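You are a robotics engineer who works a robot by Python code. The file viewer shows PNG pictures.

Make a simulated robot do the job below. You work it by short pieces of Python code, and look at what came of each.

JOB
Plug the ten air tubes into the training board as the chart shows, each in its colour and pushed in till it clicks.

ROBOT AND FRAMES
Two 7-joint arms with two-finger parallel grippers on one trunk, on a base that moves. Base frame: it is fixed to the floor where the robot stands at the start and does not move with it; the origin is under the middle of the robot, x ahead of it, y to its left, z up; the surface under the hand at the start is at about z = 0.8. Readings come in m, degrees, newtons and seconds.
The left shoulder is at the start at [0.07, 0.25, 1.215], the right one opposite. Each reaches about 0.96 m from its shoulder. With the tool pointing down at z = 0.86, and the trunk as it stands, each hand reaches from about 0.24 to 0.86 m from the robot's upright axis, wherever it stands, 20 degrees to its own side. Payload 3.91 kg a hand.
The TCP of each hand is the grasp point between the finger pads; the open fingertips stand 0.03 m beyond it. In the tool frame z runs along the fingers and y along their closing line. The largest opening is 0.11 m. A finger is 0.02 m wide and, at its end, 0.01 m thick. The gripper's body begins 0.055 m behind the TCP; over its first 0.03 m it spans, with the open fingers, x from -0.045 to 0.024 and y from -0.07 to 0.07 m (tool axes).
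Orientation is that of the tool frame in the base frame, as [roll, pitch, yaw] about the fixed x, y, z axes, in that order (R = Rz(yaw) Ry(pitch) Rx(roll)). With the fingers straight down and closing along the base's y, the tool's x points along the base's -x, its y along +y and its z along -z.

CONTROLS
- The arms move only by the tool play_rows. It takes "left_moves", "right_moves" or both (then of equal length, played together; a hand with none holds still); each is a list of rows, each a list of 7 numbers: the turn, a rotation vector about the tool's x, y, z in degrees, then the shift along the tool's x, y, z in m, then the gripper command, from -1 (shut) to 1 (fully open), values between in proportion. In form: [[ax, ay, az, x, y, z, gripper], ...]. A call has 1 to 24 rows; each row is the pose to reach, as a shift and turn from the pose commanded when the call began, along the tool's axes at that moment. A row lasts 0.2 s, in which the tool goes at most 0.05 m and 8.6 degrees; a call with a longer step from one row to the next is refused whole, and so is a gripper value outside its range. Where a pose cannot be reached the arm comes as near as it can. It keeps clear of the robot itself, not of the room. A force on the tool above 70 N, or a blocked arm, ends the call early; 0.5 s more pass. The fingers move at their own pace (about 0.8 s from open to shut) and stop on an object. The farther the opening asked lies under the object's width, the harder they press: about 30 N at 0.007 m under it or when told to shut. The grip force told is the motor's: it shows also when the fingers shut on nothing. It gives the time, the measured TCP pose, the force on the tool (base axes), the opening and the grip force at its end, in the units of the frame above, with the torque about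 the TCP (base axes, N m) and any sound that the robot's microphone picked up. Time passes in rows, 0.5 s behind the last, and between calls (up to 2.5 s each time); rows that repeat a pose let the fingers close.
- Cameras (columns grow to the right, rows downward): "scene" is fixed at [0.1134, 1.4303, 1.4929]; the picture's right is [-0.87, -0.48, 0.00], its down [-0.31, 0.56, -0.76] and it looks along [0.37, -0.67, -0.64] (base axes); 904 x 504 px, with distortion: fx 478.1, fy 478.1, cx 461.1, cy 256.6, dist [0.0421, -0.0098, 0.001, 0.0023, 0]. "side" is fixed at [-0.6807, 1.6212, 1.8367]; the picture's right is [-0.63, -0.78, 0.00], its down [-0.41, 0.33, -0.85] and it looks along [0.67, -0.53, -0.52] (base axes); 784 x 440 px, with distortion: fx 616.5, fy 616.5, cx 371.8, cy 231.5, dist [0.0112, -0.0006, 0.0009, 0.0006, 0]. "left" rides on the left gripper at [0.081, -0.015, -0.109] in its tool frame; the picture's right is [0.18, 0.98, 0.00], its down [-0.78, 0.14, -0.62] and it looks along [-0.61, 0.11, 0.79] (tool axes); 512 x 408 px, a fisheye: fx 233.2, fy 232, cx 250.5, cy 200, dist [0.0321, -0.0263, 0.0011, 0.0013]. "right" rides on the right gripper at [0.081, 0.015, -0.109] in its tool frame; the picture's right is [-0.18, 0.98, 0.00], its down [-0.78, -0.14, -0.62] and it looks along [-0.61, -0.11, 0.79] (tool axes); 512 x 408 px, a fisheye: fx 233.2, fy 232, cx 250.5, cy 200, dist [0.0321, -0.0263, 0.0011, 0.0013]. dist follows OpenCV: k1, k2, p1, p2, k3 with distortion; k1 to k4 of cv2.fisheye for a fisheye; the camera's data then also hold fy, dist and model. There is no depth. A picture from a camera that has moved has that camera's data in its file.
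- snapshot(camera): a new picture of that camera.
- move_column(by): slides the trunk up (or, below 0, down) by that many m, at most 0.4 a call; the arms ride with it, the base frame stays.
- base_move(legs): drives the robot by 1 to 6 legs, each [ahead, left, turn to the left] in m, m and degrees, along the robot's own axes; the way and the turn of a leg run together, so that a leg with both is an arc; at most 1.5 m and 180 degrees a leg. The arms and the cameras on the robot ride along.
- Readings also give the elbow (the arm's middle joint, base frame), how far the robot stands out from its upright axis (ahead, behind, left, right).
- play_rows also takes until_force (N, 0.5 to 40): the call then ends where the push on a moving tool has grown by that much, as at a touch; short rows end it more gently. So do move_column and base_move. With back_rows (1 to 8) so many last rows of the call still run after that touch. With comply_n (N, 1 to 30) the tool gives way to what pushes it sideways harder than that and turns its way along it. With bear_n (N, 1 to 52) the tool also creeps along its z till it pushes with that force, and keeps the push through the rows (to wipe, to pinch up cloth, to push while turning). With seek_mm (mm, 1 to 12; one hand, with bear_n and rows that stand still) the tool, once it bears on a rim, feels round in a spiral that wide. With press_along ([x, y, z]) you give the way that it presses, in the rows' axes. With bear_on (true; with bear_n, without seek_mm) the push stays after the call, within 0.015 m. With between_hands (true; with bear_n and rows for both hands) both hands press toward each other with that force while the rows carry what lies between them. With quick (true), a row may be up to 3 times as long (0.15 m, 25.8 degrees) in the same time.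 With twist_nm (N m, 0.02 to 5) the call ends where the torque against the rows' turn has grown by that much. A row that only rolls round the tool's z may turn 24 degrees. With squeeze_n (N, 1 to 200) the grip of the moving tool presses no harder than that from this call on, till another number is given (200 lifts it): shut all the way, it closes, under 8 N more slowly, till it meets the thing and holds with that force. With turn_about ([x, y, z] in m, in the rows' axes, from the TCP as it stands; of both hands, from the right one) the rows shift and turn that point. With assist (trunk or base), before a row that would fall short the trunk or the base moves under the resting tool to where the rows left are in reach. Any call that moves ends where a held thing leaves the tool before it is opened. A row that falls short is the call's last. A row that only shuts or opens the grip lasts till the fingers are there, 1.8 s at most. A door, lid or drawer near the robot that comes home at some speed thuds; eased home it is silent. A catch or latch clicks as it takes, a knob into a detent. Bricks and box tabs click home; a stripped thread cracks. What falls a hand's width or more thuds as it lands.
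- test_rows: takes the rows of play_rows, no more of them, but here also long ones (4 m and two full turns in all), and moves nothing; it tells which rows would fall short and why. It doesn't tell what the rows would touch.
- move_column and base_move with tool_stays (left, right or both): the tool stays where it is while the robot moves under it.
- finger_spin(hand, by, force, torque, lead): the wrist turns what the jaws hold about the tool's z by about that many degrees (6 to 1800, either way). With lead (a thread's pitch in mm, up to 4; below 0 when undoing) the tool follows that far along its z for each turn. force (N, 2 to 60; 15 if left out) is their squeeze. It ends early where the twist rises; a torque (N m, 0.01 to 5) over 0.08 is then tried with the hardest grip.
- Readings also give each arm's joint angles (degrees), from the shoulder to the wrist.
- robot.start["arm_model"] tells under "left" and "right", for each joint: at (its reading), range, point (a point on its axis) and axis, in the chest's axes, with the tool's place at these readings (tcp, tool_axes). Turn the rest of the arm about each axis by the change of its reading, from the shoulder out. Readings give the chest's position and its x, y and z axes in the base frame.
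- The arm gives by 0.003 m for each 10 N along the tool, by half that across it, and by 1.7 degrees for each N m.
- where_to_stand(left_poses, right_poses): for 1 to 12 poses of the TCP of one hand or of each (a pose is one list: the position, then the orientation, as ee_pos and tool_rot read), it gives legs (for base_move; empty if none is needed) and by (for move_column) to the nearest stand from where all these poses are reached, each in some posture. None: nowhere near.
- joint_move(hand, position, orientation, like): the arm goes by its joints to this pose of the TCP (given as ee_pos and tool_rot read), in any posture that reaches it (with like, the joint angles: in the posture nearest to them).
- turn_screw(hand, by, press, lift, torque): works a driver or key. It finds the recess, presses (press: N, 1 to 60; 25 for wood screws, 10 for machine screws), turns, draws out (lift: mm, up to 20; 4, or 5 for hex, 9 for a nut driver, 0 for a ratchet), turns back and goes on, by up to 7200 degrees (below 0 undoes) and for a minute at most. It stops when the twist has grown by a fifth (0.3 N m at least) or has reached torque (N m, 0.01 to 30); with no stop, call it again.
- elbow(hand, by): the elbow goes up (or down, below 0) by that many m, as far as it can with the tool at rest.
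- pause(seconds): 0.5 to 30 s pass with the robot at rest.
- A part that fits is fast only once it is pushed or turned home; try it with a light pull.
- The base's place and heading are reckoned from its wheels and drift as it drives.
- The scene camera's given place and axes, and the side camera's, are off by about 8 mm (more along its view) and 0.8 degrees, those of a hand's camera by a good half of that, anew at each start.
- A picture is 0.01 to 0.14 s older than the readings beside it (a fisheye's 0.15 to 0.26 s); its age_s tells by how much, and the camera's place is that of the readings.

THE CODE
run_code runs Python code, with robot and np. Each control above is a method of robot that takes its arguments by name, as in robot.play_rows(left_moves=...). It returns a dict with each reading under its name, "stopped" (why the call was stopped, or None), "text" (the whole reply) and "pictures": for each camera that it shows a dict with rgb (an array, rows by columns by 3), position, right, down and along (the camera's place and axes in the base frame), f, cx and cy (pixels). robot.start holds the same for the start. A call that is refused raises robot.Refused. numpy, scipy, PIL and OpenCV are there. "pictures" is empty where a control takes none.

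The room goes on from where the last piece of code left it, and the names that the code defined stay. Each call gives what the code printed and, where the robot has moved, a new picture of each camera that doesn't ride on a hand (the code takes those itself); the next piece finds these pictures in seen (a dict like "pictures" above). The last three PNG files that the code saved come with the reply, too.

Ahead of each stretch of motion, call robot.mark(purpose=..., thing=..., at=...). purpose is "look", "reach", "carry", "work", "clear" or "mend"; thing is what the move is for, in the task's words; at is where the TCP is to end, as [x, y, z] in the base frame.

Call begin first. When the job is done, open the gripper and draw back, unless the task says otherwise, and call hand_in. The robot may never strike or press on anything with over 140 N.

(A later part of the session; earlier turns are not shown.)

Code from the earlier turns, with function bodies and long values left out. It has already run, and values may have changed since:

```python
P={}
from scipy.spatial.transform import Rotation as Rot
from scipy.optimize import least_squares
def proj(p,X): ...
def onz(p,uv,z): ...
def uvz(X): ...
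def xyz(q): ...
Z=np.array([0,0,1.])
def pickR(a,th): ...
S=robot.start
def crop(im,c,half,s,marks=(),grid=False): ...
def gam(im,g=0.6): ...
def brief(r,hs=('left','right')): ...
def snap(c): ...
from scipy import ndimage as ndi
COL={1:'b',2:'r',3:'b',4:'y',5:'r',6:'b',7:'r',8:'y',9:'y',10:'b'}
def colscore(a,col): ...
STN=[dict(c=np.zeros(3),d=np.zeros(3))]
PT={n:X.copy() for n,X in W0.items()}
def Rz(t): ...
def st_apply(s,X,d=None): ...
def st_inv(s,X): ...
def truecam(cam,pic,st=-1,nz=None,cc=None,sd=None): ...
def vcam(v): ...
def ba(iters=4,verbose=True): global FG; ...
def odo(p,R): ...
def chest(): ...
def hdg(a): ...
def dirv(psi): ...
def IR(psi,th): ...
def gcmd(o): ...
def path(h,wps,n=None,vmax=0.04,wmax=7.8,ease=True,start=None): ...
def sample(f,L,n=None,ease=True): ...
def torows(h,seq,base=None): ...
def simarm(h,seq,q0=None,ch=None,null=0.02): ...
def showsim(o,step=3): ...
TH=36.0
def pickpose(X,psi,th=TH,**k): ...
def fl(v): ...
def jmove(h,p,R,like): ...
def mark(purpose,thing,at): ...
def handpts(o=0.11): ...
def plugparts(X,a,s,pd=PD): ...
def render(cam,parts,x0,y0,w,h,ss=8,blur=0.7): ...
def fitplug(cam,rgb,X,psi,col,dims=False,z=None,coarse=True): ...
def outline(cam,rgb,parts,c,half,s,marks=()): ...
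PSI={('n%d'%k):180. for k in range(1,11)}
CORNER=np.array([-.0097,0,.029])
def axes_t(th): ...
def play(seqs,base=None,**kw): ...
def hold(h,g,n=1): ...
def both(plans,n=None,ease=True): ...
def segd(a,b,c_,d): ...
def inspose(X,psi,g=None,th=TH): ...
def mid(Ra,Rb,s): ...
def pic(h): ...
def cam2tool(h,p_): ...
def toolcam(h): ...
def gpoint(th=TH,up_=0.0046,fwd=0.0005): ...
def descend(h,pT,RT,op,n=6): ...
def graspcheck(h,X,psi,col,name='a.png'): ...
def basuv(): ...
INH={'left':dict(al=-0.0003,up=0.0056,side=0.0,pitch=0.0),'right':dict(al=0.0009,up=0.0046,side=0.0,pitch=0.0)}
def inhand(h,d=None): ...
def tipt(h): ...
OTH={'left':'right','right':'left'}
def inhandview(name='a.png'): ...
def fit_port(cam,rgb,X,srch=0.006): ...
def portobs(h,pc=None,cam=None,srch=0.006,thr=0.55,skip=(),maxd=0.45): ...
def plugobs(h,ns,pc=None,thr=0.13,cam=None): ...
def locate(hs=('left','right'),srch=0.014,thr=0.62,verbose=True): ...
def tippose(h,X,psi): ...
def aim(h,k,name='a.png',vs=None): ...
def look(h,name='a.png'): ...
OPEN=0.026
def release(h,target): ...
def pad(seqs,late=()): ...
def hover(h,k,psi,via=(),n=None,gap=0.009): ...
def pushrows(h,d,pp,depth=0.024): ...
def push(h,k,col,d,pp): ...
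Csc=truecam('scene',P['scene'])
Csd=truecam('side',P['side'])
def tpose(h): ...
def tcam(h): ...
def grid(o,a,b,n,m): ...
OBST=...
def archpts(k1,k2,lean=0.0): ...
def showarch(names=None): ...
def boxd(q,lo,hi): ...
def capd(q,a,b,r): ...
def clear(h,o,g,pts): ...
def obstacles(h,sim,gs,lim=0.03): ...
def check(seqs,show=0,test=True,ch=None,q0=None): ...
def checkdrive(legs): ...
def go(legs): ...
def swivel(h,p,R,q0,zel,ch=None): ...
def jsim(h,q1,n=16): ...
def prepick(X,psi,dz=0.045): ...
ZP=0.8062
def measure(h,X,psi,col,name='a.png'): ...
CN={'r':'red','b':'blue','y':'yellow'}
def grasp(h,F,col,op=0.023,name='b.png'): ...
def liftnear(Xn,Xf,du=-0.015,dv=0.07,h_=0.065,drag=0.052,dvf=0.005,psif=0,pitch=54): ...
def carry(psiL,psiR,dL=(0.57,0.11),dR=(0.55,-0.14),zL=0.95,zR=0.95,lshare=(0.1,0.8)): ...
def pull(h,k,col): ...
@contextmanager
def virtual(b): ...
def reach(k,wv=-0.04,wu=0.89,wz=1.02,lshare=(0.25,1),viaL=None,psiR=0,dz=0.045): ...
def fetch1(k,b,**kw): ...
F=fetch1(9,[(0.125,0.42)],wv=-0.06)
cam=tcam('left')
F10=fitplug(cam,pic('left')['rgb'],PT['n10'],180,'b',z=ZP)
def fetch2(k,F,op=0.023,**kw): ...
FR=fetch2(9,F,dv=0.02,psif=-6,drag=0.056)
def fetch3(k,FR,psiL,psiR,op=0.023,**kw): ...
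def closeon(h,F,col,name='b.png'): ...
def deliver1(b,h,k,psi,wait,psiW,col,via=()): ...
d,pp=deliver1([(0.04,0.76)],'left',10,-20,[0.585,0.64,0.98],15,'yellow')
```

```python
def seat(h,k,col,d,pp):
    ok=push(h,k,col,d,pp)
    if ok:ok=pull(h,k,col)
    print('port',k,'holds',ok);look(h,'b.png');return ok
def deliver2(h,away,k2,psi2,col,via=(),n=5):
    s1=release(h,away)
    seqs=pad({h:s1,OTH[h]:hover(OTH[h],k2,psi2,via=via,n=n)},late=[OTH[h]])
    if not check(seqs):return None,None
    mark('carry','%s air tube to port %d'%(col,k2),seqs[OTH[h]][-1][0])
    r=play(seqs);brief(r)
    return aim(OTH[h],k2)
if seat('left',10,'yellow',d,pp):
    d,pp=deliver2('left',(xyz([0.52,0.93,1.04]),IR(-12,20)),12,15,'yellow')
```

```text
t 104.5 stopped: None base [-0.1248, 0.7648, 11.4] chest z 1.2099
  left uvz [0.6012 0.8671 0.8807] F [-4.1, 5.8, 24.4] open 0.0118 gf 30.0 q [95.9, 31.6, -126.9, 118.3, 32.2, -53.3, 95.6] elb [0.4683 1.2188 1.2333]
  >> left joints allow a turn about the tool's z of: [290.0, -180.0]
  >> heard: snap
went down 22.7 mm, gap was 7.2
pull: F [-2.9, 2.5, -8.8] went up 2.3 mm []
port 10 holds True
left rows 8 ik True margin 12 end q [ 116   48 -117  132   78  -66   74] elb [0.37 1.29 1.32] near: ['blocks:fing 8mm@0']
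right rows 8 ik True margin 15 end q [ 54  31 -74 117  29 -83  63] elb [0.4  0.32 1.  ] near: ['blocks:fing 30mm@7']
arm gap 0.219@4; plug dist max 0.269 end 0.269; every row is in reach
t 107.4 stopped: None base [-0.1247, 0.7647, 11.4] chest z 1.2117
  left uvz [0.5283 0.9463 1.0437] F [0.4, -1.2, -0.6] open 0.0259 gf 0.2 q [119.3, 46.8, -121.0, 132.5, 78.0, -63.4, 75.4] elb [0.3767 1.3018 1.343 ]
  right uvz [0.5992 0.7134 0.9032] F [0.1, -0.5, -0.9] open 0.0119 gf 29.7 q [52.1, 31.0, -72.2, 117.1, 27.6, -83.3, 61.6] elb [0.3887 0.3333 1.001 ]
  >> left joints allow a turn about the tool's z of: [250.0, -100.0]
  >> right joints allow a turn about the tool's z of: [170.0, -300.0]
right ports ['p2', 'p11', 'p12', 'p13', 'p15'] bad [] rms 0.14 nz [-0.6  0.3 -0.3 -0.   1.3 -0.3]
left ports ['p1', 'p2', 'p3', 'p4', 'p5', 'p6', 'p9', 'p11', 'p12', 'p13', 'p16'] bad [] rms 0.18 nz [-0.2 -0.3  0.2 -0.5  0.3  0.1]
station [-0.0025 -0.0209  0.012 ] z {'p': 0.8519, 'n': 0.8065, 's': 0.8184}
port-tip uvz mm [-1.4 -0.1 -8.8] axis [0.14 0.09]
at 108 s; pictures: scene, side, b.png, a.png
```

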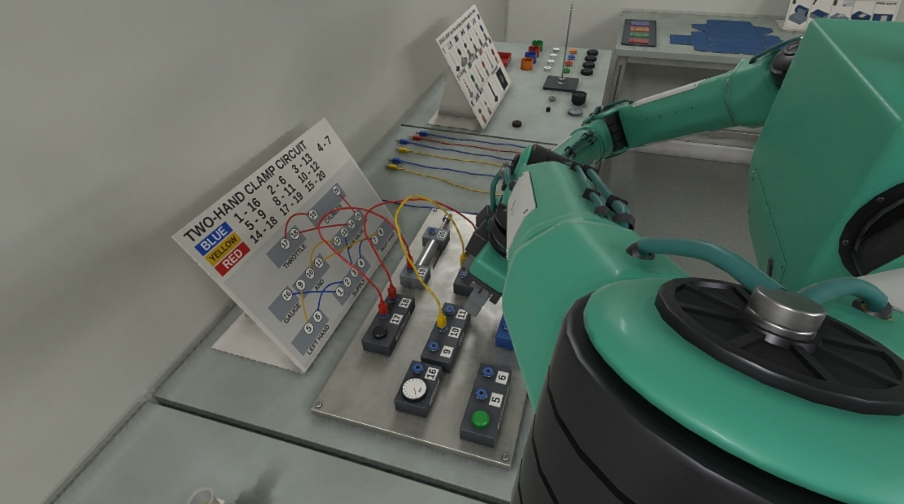

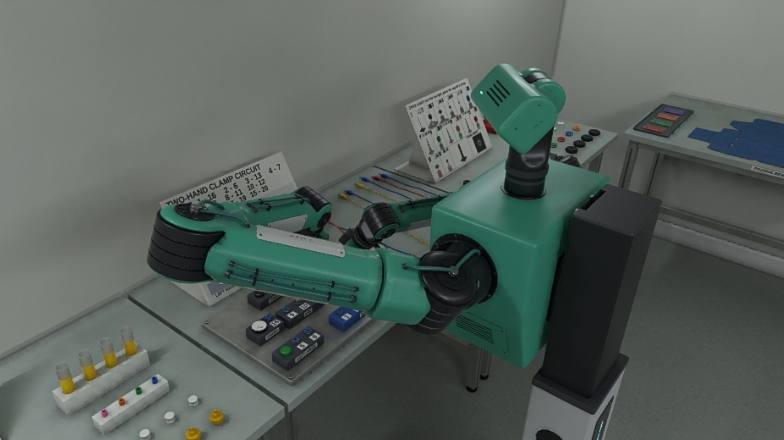

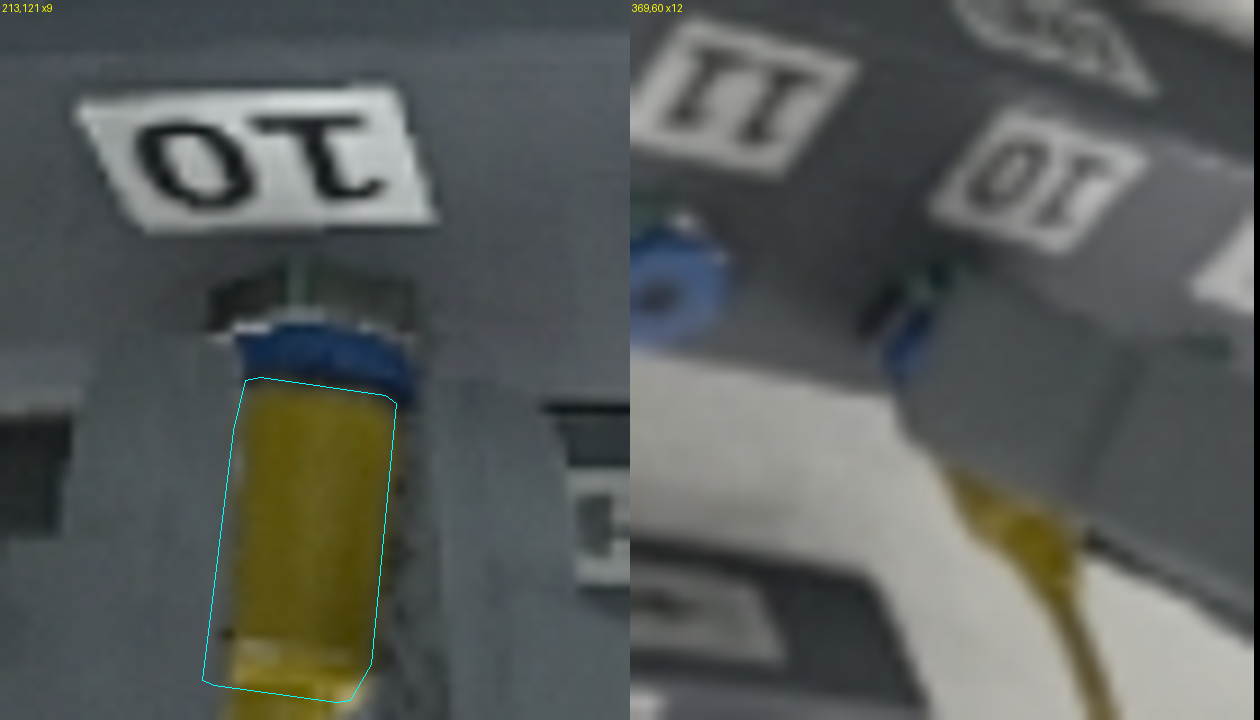

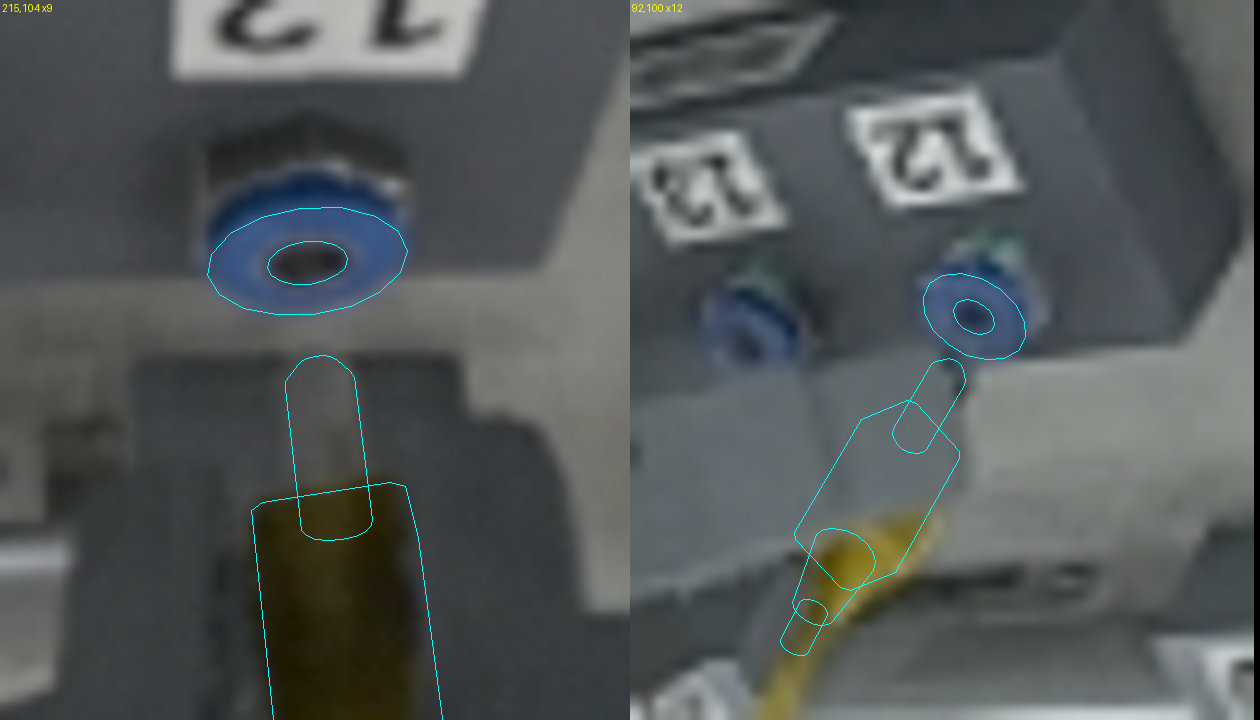

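```python
def finish(h,away,other,thing):
    s1=release(h,away);f,L=path(OTH[h],[(*other,OPEN)]);seqs=pad({h:s1,OTH[h]:sample(f,L,len(s1))})
    if not check(seqs):return False
    mark('clear',thing,s1[-1][0]);r=play(seqs);brief(r);return True
if seat('right',12,'yellow',d,pp):
    ub,vb=basuv()
    finish('right',inspose(xyz([0.56,0.62,1.04]),20),(xyz([ub+0.45,vb+0.15,1.11]),IR(-5,0)),'yellow air tube 10-12')
    OBST['a10']=archpts(10,12,32);showarch()
```

```text
t 109.6 stopped: None base [-0.1248, 0.7647, 11.4] chest z 1.2121
  right uvz [0.5958 0.7132 0.882 ] F [-1.9, -3.8, 23.6] open 0.0119 gf 30.0 q [49.7, 31.2, -73.2, 116.0, 24.2, -80.5, 61.9] elb [0.3768 0.3312 0.9884]
  >> right joints allow a turn about the tool's z of: [170.0, -300.0]
  >> heard: snap
went down 21.2 mm, gap was 8.8
pull: F [-3.4, -2.6, -2.7] went up 1.3 mm []
port 12 holds True
left rows 9 ik True margin 13 end q [ 119   42 -108  124  109  -80   72] elb [0.38 1.26 1.36] near: []
right rows 9 ik True margin 10 end q [ 63  46 -60 134  52 -91  57] elb [0.37 0.23 1.09] near: ['blocks:fing 7mm@0']
arm gap 0.255@2; plug dist max 0.295 end 0.295; every row is in reach
t 113.4 stopped: None base [-0.1247, 0.7647, 11.4] chest z 1.2123
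  left uvz [0.4895 0.9154 1.1101] F [0.8, -0.3, -0.6] open 0.0259 gf 0.1 q [123.8, 39.9, -112.9, 124.8, 110.6, -76.0, 72.3] elb [0.3926 1.2618 1.3841]
  right uvz [0.5454 0.6273 1.059 ] F [0.2, -1.0, 0.1] open 0.026 gf 0.1 q [62.0, 45.5, -58.6, 135.3, 51.0, -92.2, 56.5] elb [0.3686 0.2501 1.0838]
  >> left joints allow a turn about the tool's z of: [250.0, -120.0]
  >> right joints allow a turn about the tool's z of: [140.0, -270.0]
at 113 s; pictures: scene, side, b.png, arch.png
```

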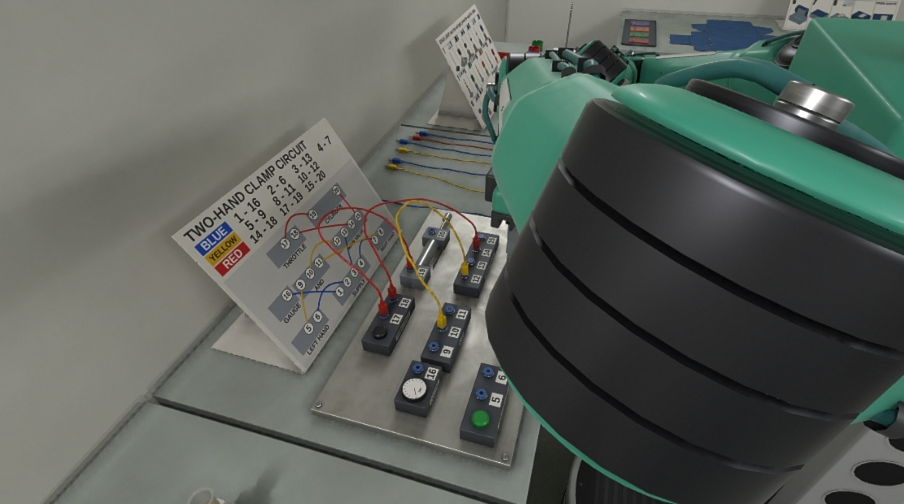

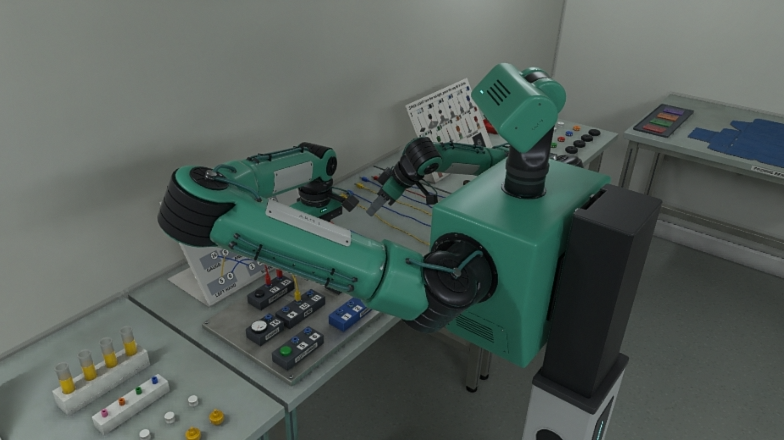

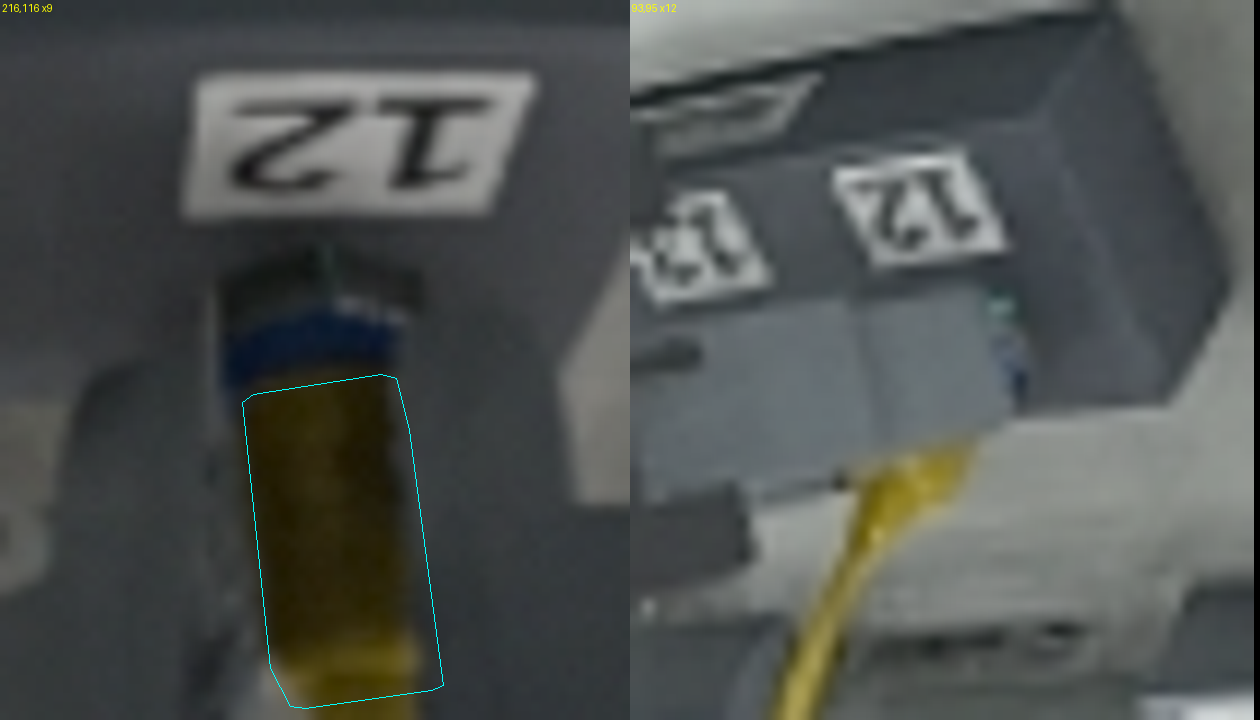

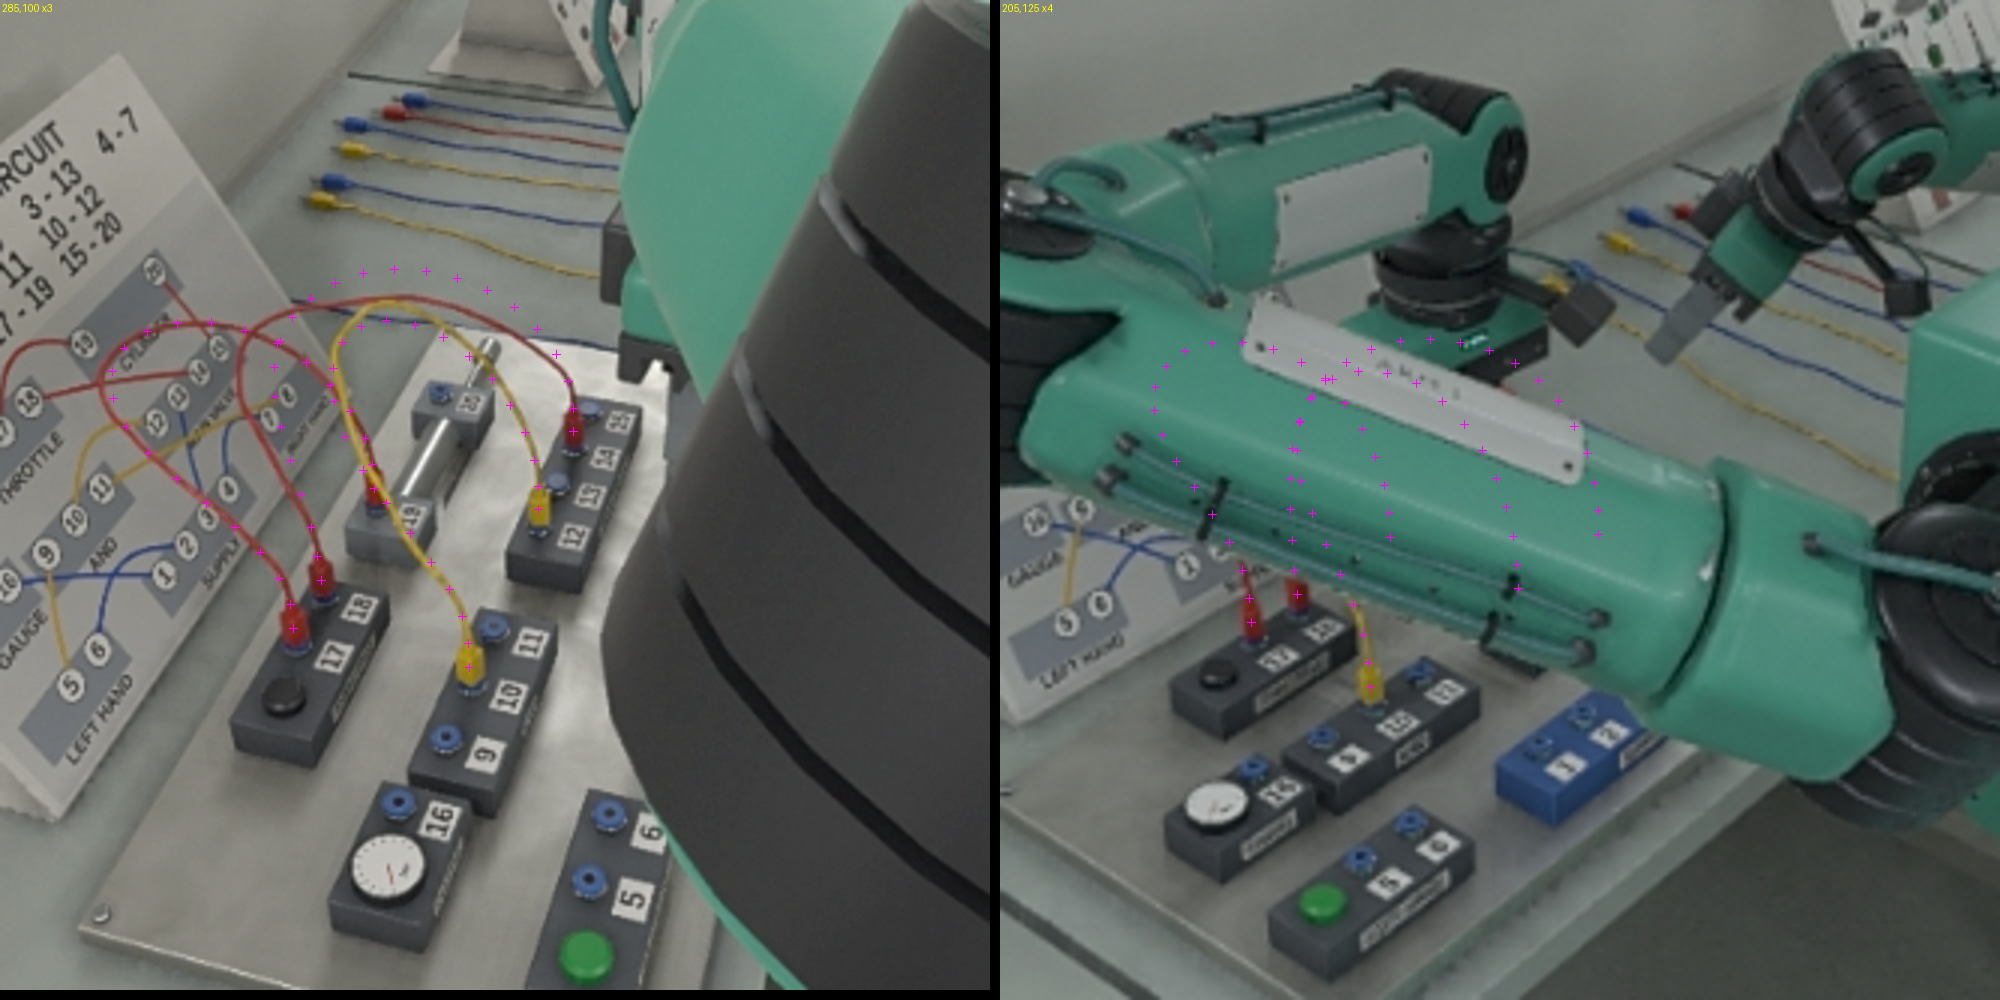

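```python
PSI['n2']=181.5;PSI['n3']=181;PSI['f3']=-2;PSI['f2']=-1
for b in[(0.115,0.18),(0.115,0.14)]:
    print(b);checkdrive([b])
    with virtual(b):
        seqs=reach(2,wv=-0.01,wz=1.04);check(seqs)
```

```text
(0.115, 0.18)
drive left near: []
drive right near: []
left rows 23 ik True margin 20 end q [  74    5 -104   81  130  -86   71] elb [0.57 0.45 1.1 ] near: []
right rows 23 ik True margin 11 end q [  95   25 -105   89   38  -61  -95] elb [ 0.56 -0.22  1.24] near: []
arm gap 0.096@16; plug dist max 0.460 end 0.460; every row is in reach
(0.115, 0.14)
drive left near: []
drive right near: []
left rows 23 ik True margin 20 end q [  75   10 -105   86  129  -86   70] elb [0.57 0.44 1.11] near: []
right rows 23 ik True margin 11 end q [  95   20 -106   87   39  -62  -93] elb [ 0.57 -0.23  1.24] near: []
arm gap 0.099@15; plug dist max 0.460 end 0.460; every row is in reach
at 113 s; pictures: scene, side
```

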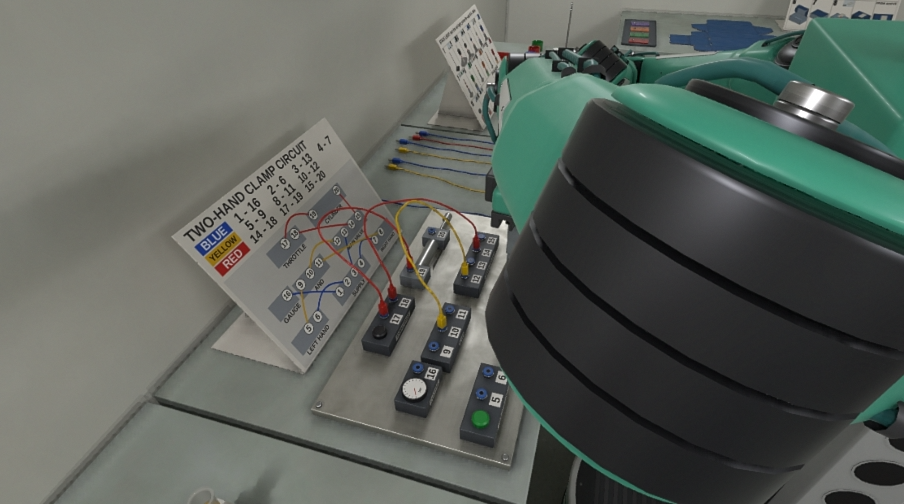

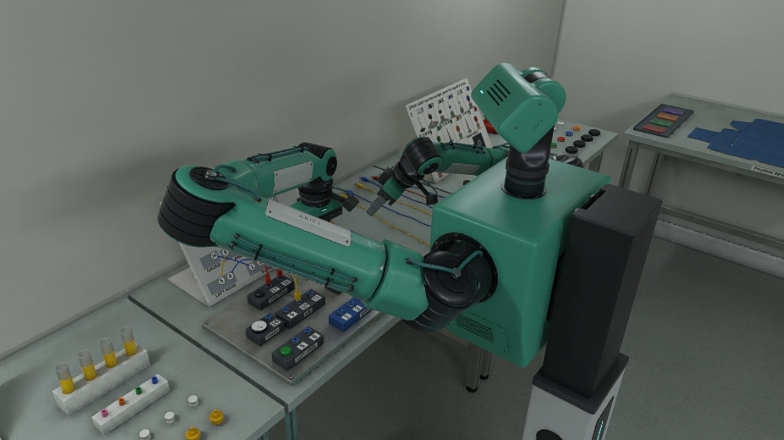

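```python
def reach(k,wv=-0.04,wu=0.89,wz=1.04,lshare=(0.3,1),via=(0,0.07,0.045),psiR=0,dz=0.045):
    vt=uvz(PT['f%d'%k])[1];pW=xyz([wu,vt+wv,wz]);RW=pickR(dirv(psiR),TH)
    pL,RL=prepick(PT['n%d'%k],PSI['n%d'%k],dz);p0,R0=tpose('left');q0,Q0=tpose('right')
    rv=Rot.from_matrix(Q0.T@RW).as_rotvec();assert rv[2]<0,rv
    return both({'left':([(pL+xyz(via),mid(R0,RL,.85),.035),(pL,RL,0.04)],*lshare),'right':([(pW,RW,0.04)],0,1)})
with virtual((0.115,0.16)):
    ok=check(reach(2,wv=-0.025,wu=0.90,wz=1.07,lshare=(0.4,1)))
```

```text
left rows 23 ik True margin 20 end q [  75    8 -105   83  130  -86   70] elb [0.57 0.44 1.11] near: []
right rows 23 ik True margin 11 end q [  96   24 -104   88   42  -61  -98] elb [ 0.56 -0.24  1.25] near: []
arm gap 0.179@16; plug dist max 0.482 end 0.482; every row is in reach
at 113 s; pictures: scene, side
```

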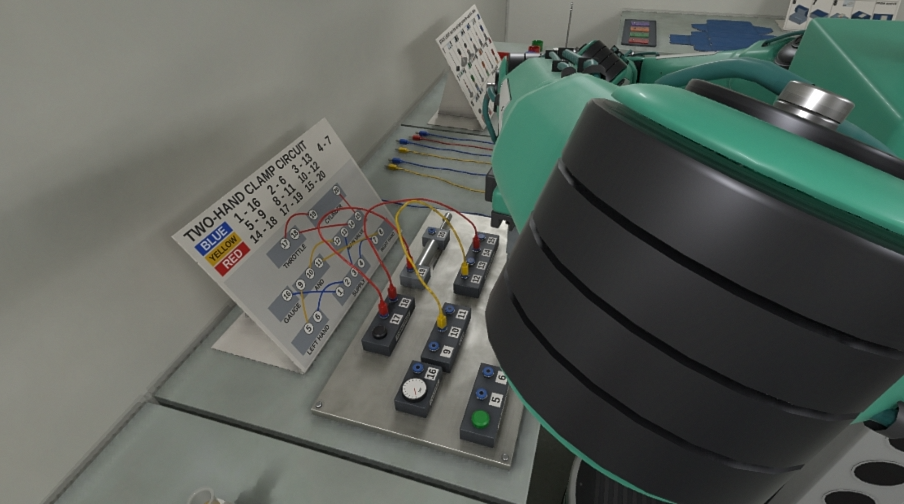

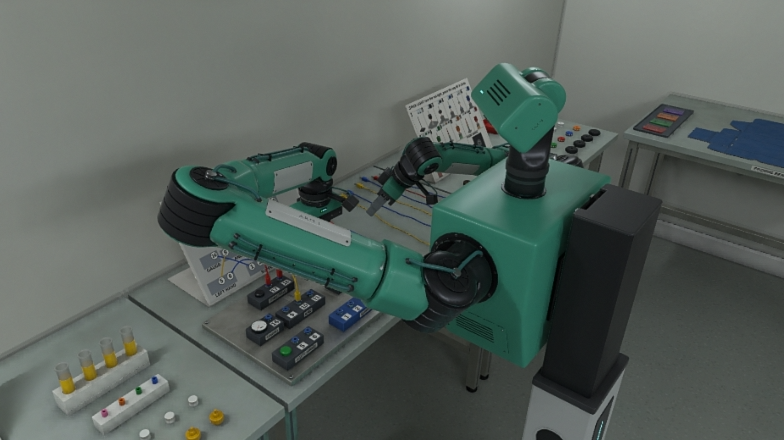

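```python
F=fetch1(2,[(0.115,0.165)],wv=-0.025,wu=0.90,wz=1.07,lshare=(0.4,1))
def fitarch(k1,k2,col,init,views,it=40):
    A=PT['p%d'%k1]+Z*.032;B=PT['p%d'%k2]+Z*.032;P0=init[:41];s=np.linspace(0,1,41)
    Bs=np.array([np.sin(np.pi*s)*np.sin(j*np.pi*s) for j in range(1,7)]).T
    DT=[]
    for cam,rgb,bg in views:
        a=rgb.astype(float);m=colscore(a,col)>0.07
        if bg is not None:m&=(colscore(a,col)-ndi.grey_dilation(colscore(bg.astype(float),col),size=2))>0.04
        DT.append((cam,ndi.distance_transform_edt(~m)))
    def curve(x): return P0+Bs@x.reshape(6,3)
    def f(x,w):
        Cv=curve(x);r=[(np.linalg.norm(np.diff(Cv,axis=0),axis=1)-.424/40)/.0012,(np.diff(Cv,3,axis=0)/.0007).ravel()]
        for cam,dt in DT:
            uv=proj(cam,Cv);dd=ndi.map_coordinates(dt,[uv[:,1],uv[:,0]],order=1,mode='nearest');r.append(w*np.log1p(dd/w))
        return np.concatenate(r)
    x=np.zeros(18)
    for w in(10,2):x=least_squares(f,x,args=(w,),x_scale=.01,diff_step=None,max_nfev=it).x
    return np.r_[curve(x),init[41:]]
ARCH={'a17':(17,19,'r'),'a14':(14,18,'r'),'a10':(10,12,'y')}
def refit(names=None,side=True):
    vw=[(Csc,snap('scene')['rgb'],P['scene']['rgb'])]+([(Csd,snap('side')['rgb'],P['side']['rgb'])] if side else [])
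    for n in names or ARCH:
        OBST[n]=fitarch(*ARCH[n],OBST[n],vw);print(n,np.round(uvz(OBST[n][4:41:8]),3).tolist())
    showarch()
refit()
```

```text
base [0.115 0.169] hdg 11.0 stopped None
left rows 23 ik True margin 20 end q [  75    7 -105   82  130  -86   70] elb [0.57 0.44 1.11] near: []
right rows 23 ik True margin 11 end q [  96   24 -104   87   42  -60  -99] elb [ 0.55 -0.23  1.25] near: []
arm gap 0.178@16; plug dist max 0.482 end 0.482; every row is in reach
t 122.4 stopped: None base [0.075, 0.1924, 11.0] chest z 1.2157
  left uvz [0.4957 0.0963 0.8727] F [0.1, 0.4, 0.8] open 0.04 gf 0.0 q [80.8, 4.5, -113.5, 82.2, 137.7, -80.8, 65.7] elb [0.5841 0.4287 1.1445]
  right uvz [0.8985 0.0688 1.0712] F [0.1, -0.1, 0.9] open 0.04 gf 0.1 q [94.7, 25.4, -101.4, 88.0, 40.5, -61.5, -99.5] elb [ 0.5447 -0.2371  1.2459]
  >> left joints allow a turn about the tool's z of: [250.0, -120.0]
  >> right joints allow a turn about the tool's z of: [320.0, -100.0]
plug [0.4757 0.1044 0.8062] moved [-4.2  5.6] psi 180.0 rms 0.11
a17 [[0.738, 0.847, 0.923], [0.806, 0.834, 0.971], [0.853, 0.773, 0.988], [0.804, 0.713, 0.973], [0.736, 0.713, 0.923]]
a14 [[0.622, 0.629, 0.923], [0.686, 0.645, 0.968], [0.765, 0.673, 0.973], [0.788, 0.749, 0.968], [0.738, 0.799, 0.922]]
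a10 [[0.624, 0.848, 0.925], [0.672, 0.836, 0.993], [0.702, 0.773, 1.033], [0.666, 0.711, 0.998], [0.622, 0.705, 0.925]]
at 122 s; pictures: scene, side, a.png, arch.png
```

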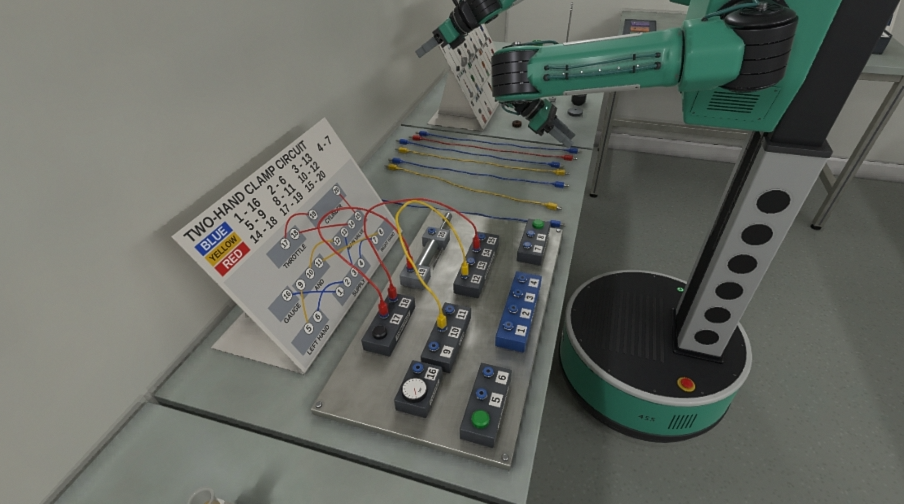

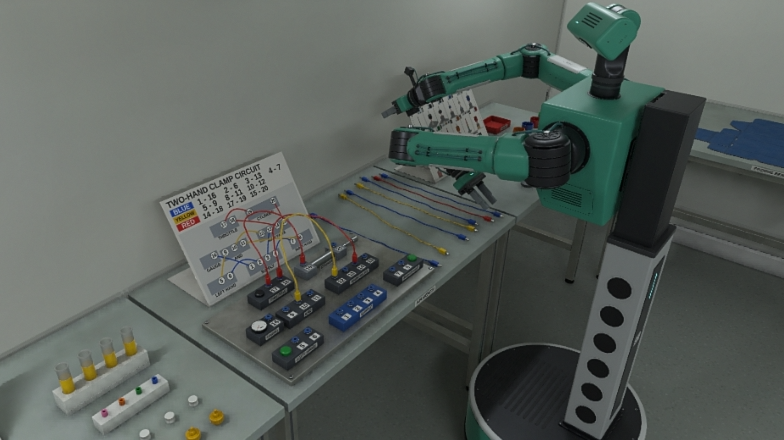

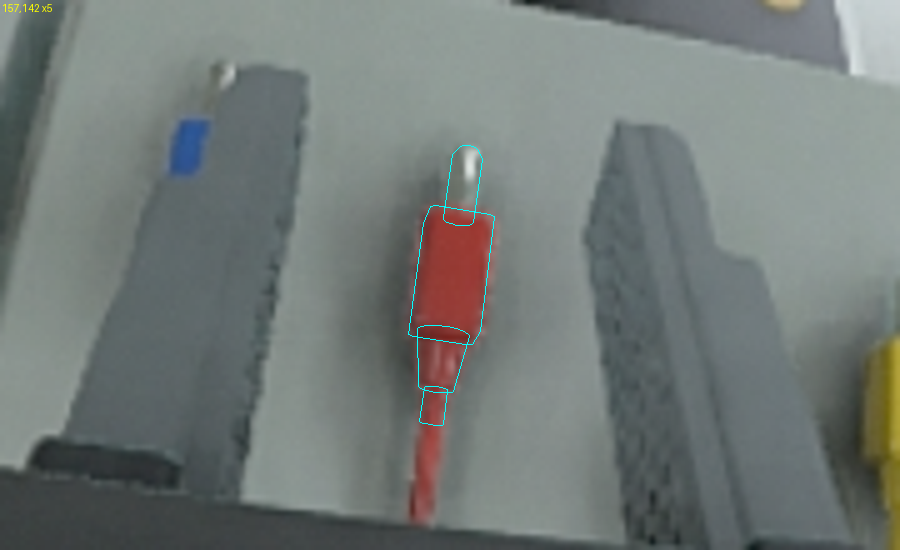

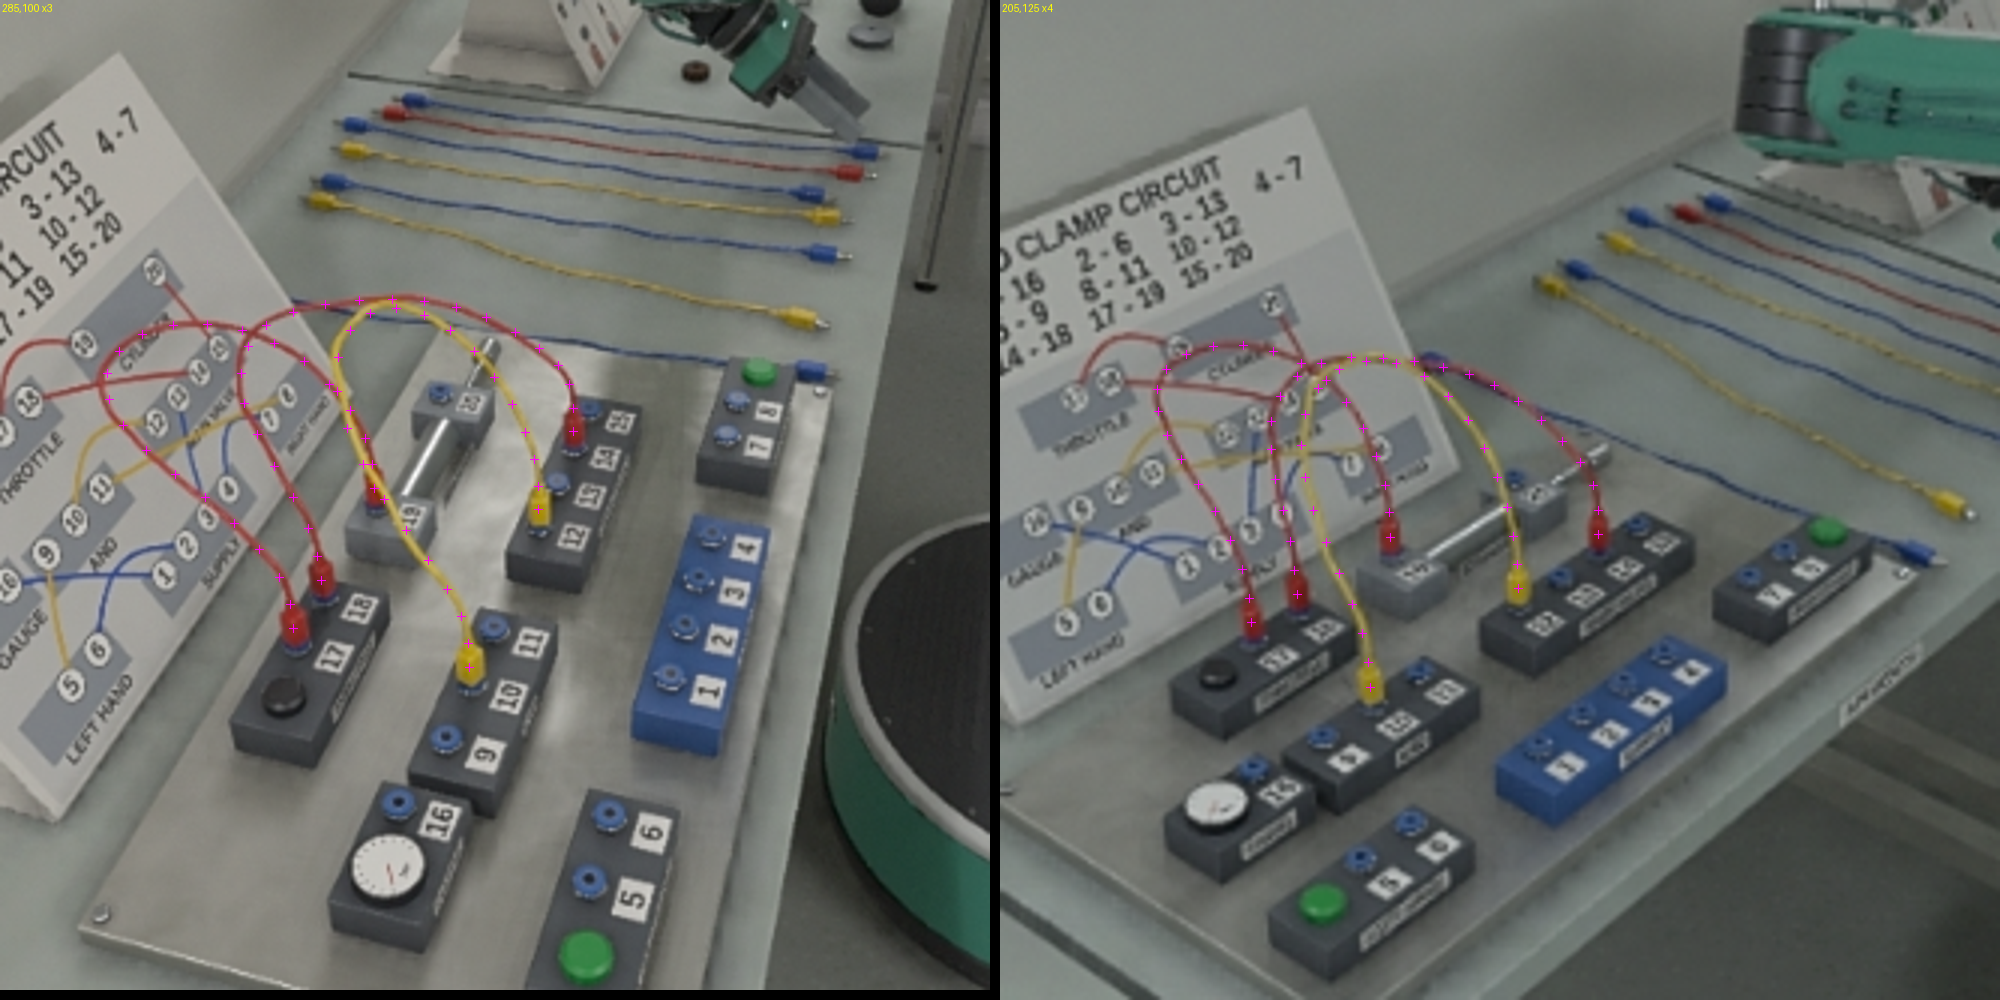

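```python
def recentre(F,k):
    dd=PT['n%d'%k]-F['X'];dd[2]=0
    if np.linalg.norm(dd)<0.015: STN[-1]['d'][:2]+=dd[:2];F['X']=F['X']+dd
recentre(F,2)
FR=fetch2(2,F,dv=0.07,psif=-6,drag=0.058)
```

```text
left along -0.5 side -0.9 up 4.5 dpsi -0.4 rms 0.14 pitch 0.21 F [0.2, -1.2, 0.9] stopped None
closed: opening 0.0119 grip 29.6 F [0.5, 0.0, 0.2]
left rows 11 ik True margin 18 end q [  98   12 -120  126   79  -63  108] elb [0.58 0.47 1.26] near: []
right rows 11 ik True margin 40 end q [  76   17 -104   80   21  -65  -83] elb [ 0.56 -0.19  1.12] near: []
arm gap 0.203@5; plug dist max 0.502 end 0.428; every row is in reach
t 127.5 stopped: None base [0.0751, 0.1924, 11.0] chest z 1.2158
  left uvz [0.456  0.173  0.8989] F [0.3, 0.2, -0.2] open 0.0119 gf 30.1 q [107.8, 4.5, -127.8, 126.3, 83.3, -51.0, 110.3] elb [0.5727 0.4304 1.329 ]
  right uvz [0.8639 0.1048 0.8763] F [0.5, -0.4, 0.3] open 0.0438 gf 0.1 q [78.2, 16.9, -107.2, 81.4, 21.8, -64.5, -80.6] elb [ 0.5565 -0.1826  1.1328]
  >> left joints allow a turn about the tool's z of: [280.0, -60.0]
  >> right joints allow a turn about the tool's z of: [270.0, -120.0]
plug [0.8913 0.1027 0.8062] moved [ 3.9 -2.4] psi -8.8 rms 0.08
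at 128 s; pictures: scene, side, b.png, c.png, a.png
```

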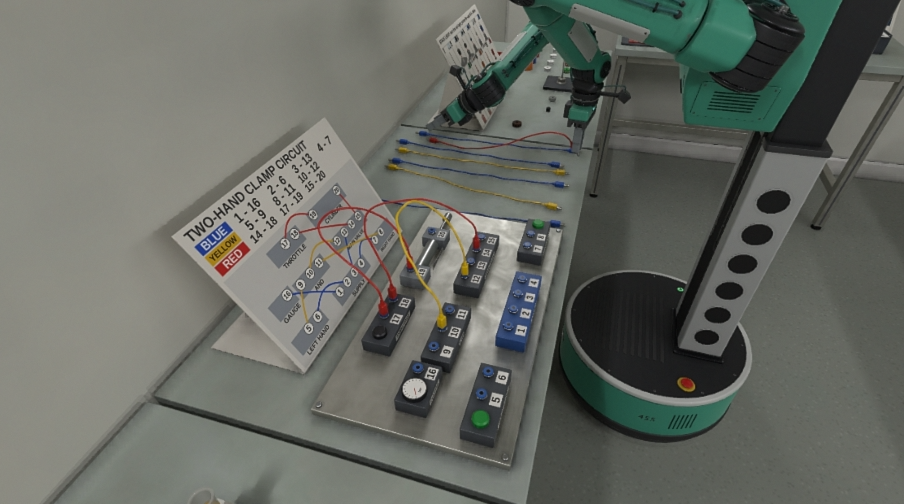

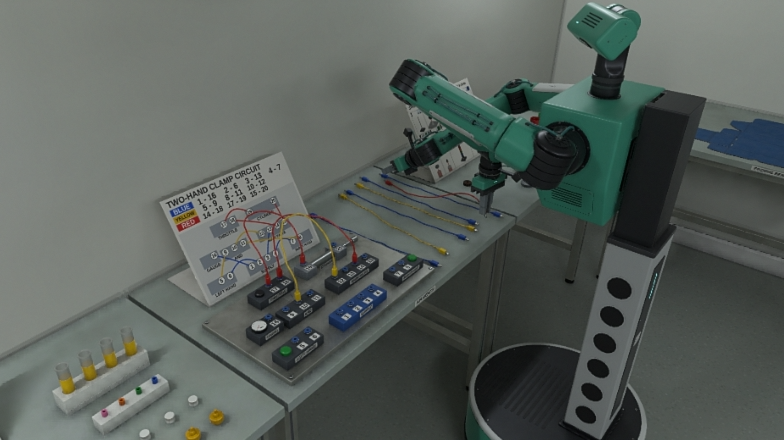

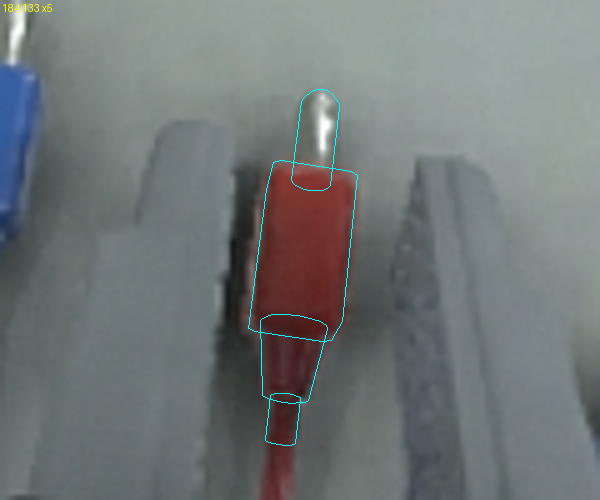

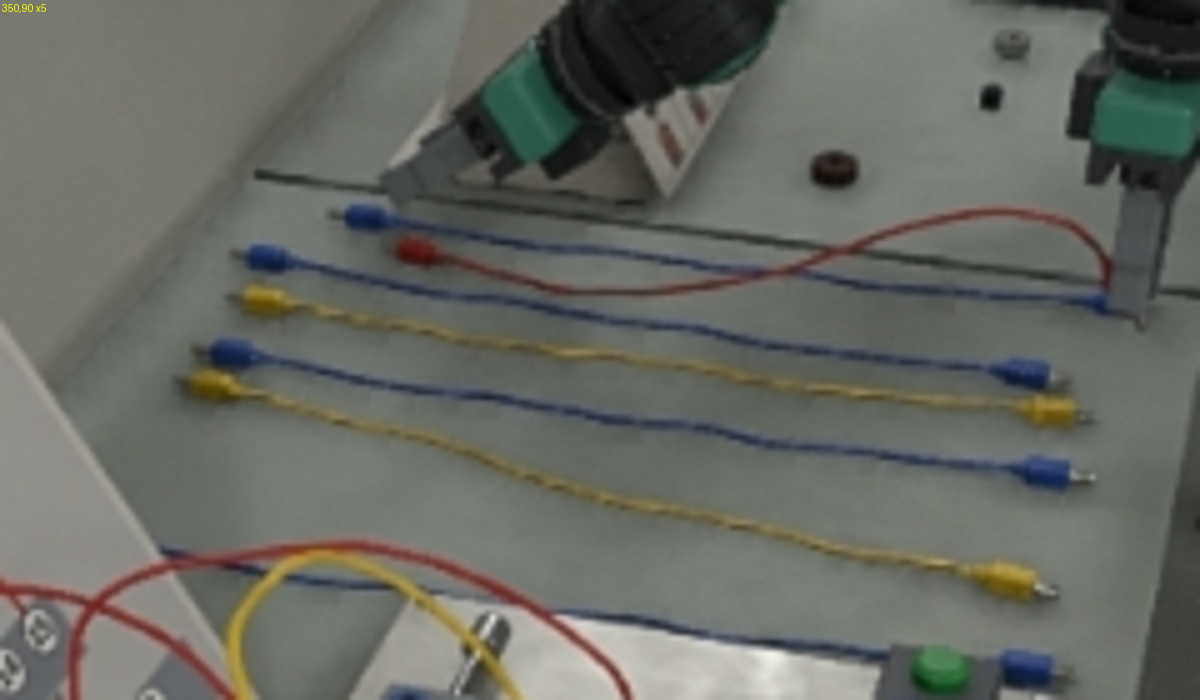

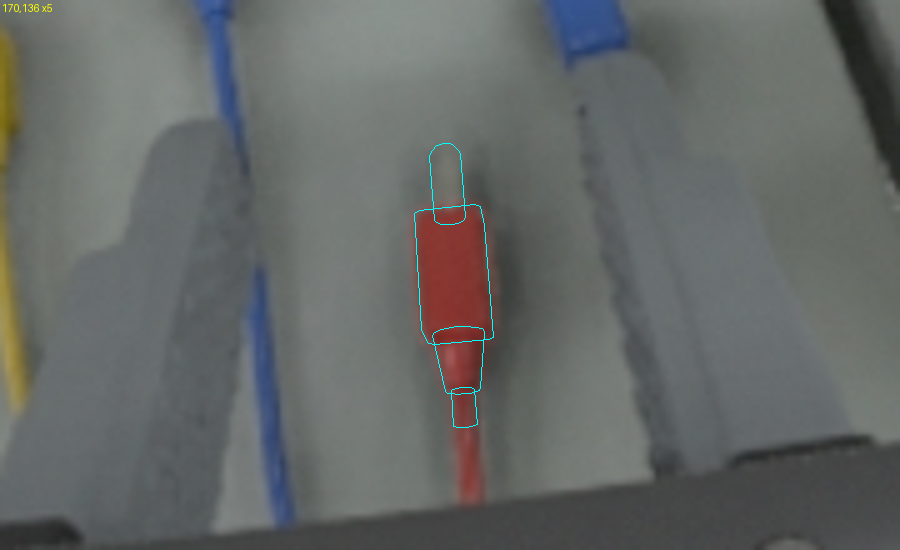

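```python
ok=fetch3(2,FR,-5,60,dL=(0.53,0.15),dR=(0.64,-0.07),zL=1.0,zR=0.99)
checkdrive([(0.05,0.57)])
with virtual((0.05,0.57)):
    s1=hover('right',20,60,n=5);f,L=path('left',[(*inspose(xyz([0.56,0.72,0.97]),-5),0)])
    check(pad({'right':s1,'left':sample(f,L,len(s1))}))
```

```text
right along 0.4 side 1.4 up 3.7 dpsi 0.0 rms 0.11 pitch 0.18 F [0.3, 1.0, 0.2] stopped None
closed: opening 0.0119 grip 30.5 F [0.1, 0.5, -0.2]
left rows 19 ik True margin 10 end q [ 111   42 -122  133   50  -67   99] elb [0.48 0.66 1.32] near: []
right rows 19 ik True margin 32 end q [ 60  35 -57 102  70 -72  -4] elb [ 0.48 -0.31  1.05] near: []
arm gap 0.236@2; plug dist max 0.424 end 0.246; every row is in reach
t 134.0 stopped: None base [0.0751, 0.1924, 11.0] chest z 1.2169
  left uvz [0.6254 0.3192 1.0165] F [0.3, 0.1, -0.6] open 0.0119 gf 29.8 q [115.1, 39.4, -126.7, 134.1, 49.8, -64.4, 102.6] elb [0.4857 0.6566 1.3422]
  right uvz [0.7427 0.0765 1.0071] F [0.2, 0.1, -1.1] open 0.0119 gf 30.2 q [59.9, 36.0, -57.8, 103.3, 70.6, -71.3, -3.8] elb [ 0.466  -0.3061  1.0584]
  >> left joints allow a turn about the tool's z of: [290.0, -130.0]
  >> right joints allow a turn about the tool's z of: [210.0, -170.0]
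drive left near: []
drive right near: []
left rows 5 ik True margin 8 end q [ 107   41 -124  136   44  -69  103] elb [0.42 1.07 1.3 ] near: []
right rows 5 ik True margin 44 end q [ 56  22 -65  88  61 -62  -5] elb [0.43 0.18 1.01] near: []
arm gap 0.233@2; plug dist max 0.238 end 0.226; every row is in reach
at 134 s; pictures: scene, side, b.png, a.png
```

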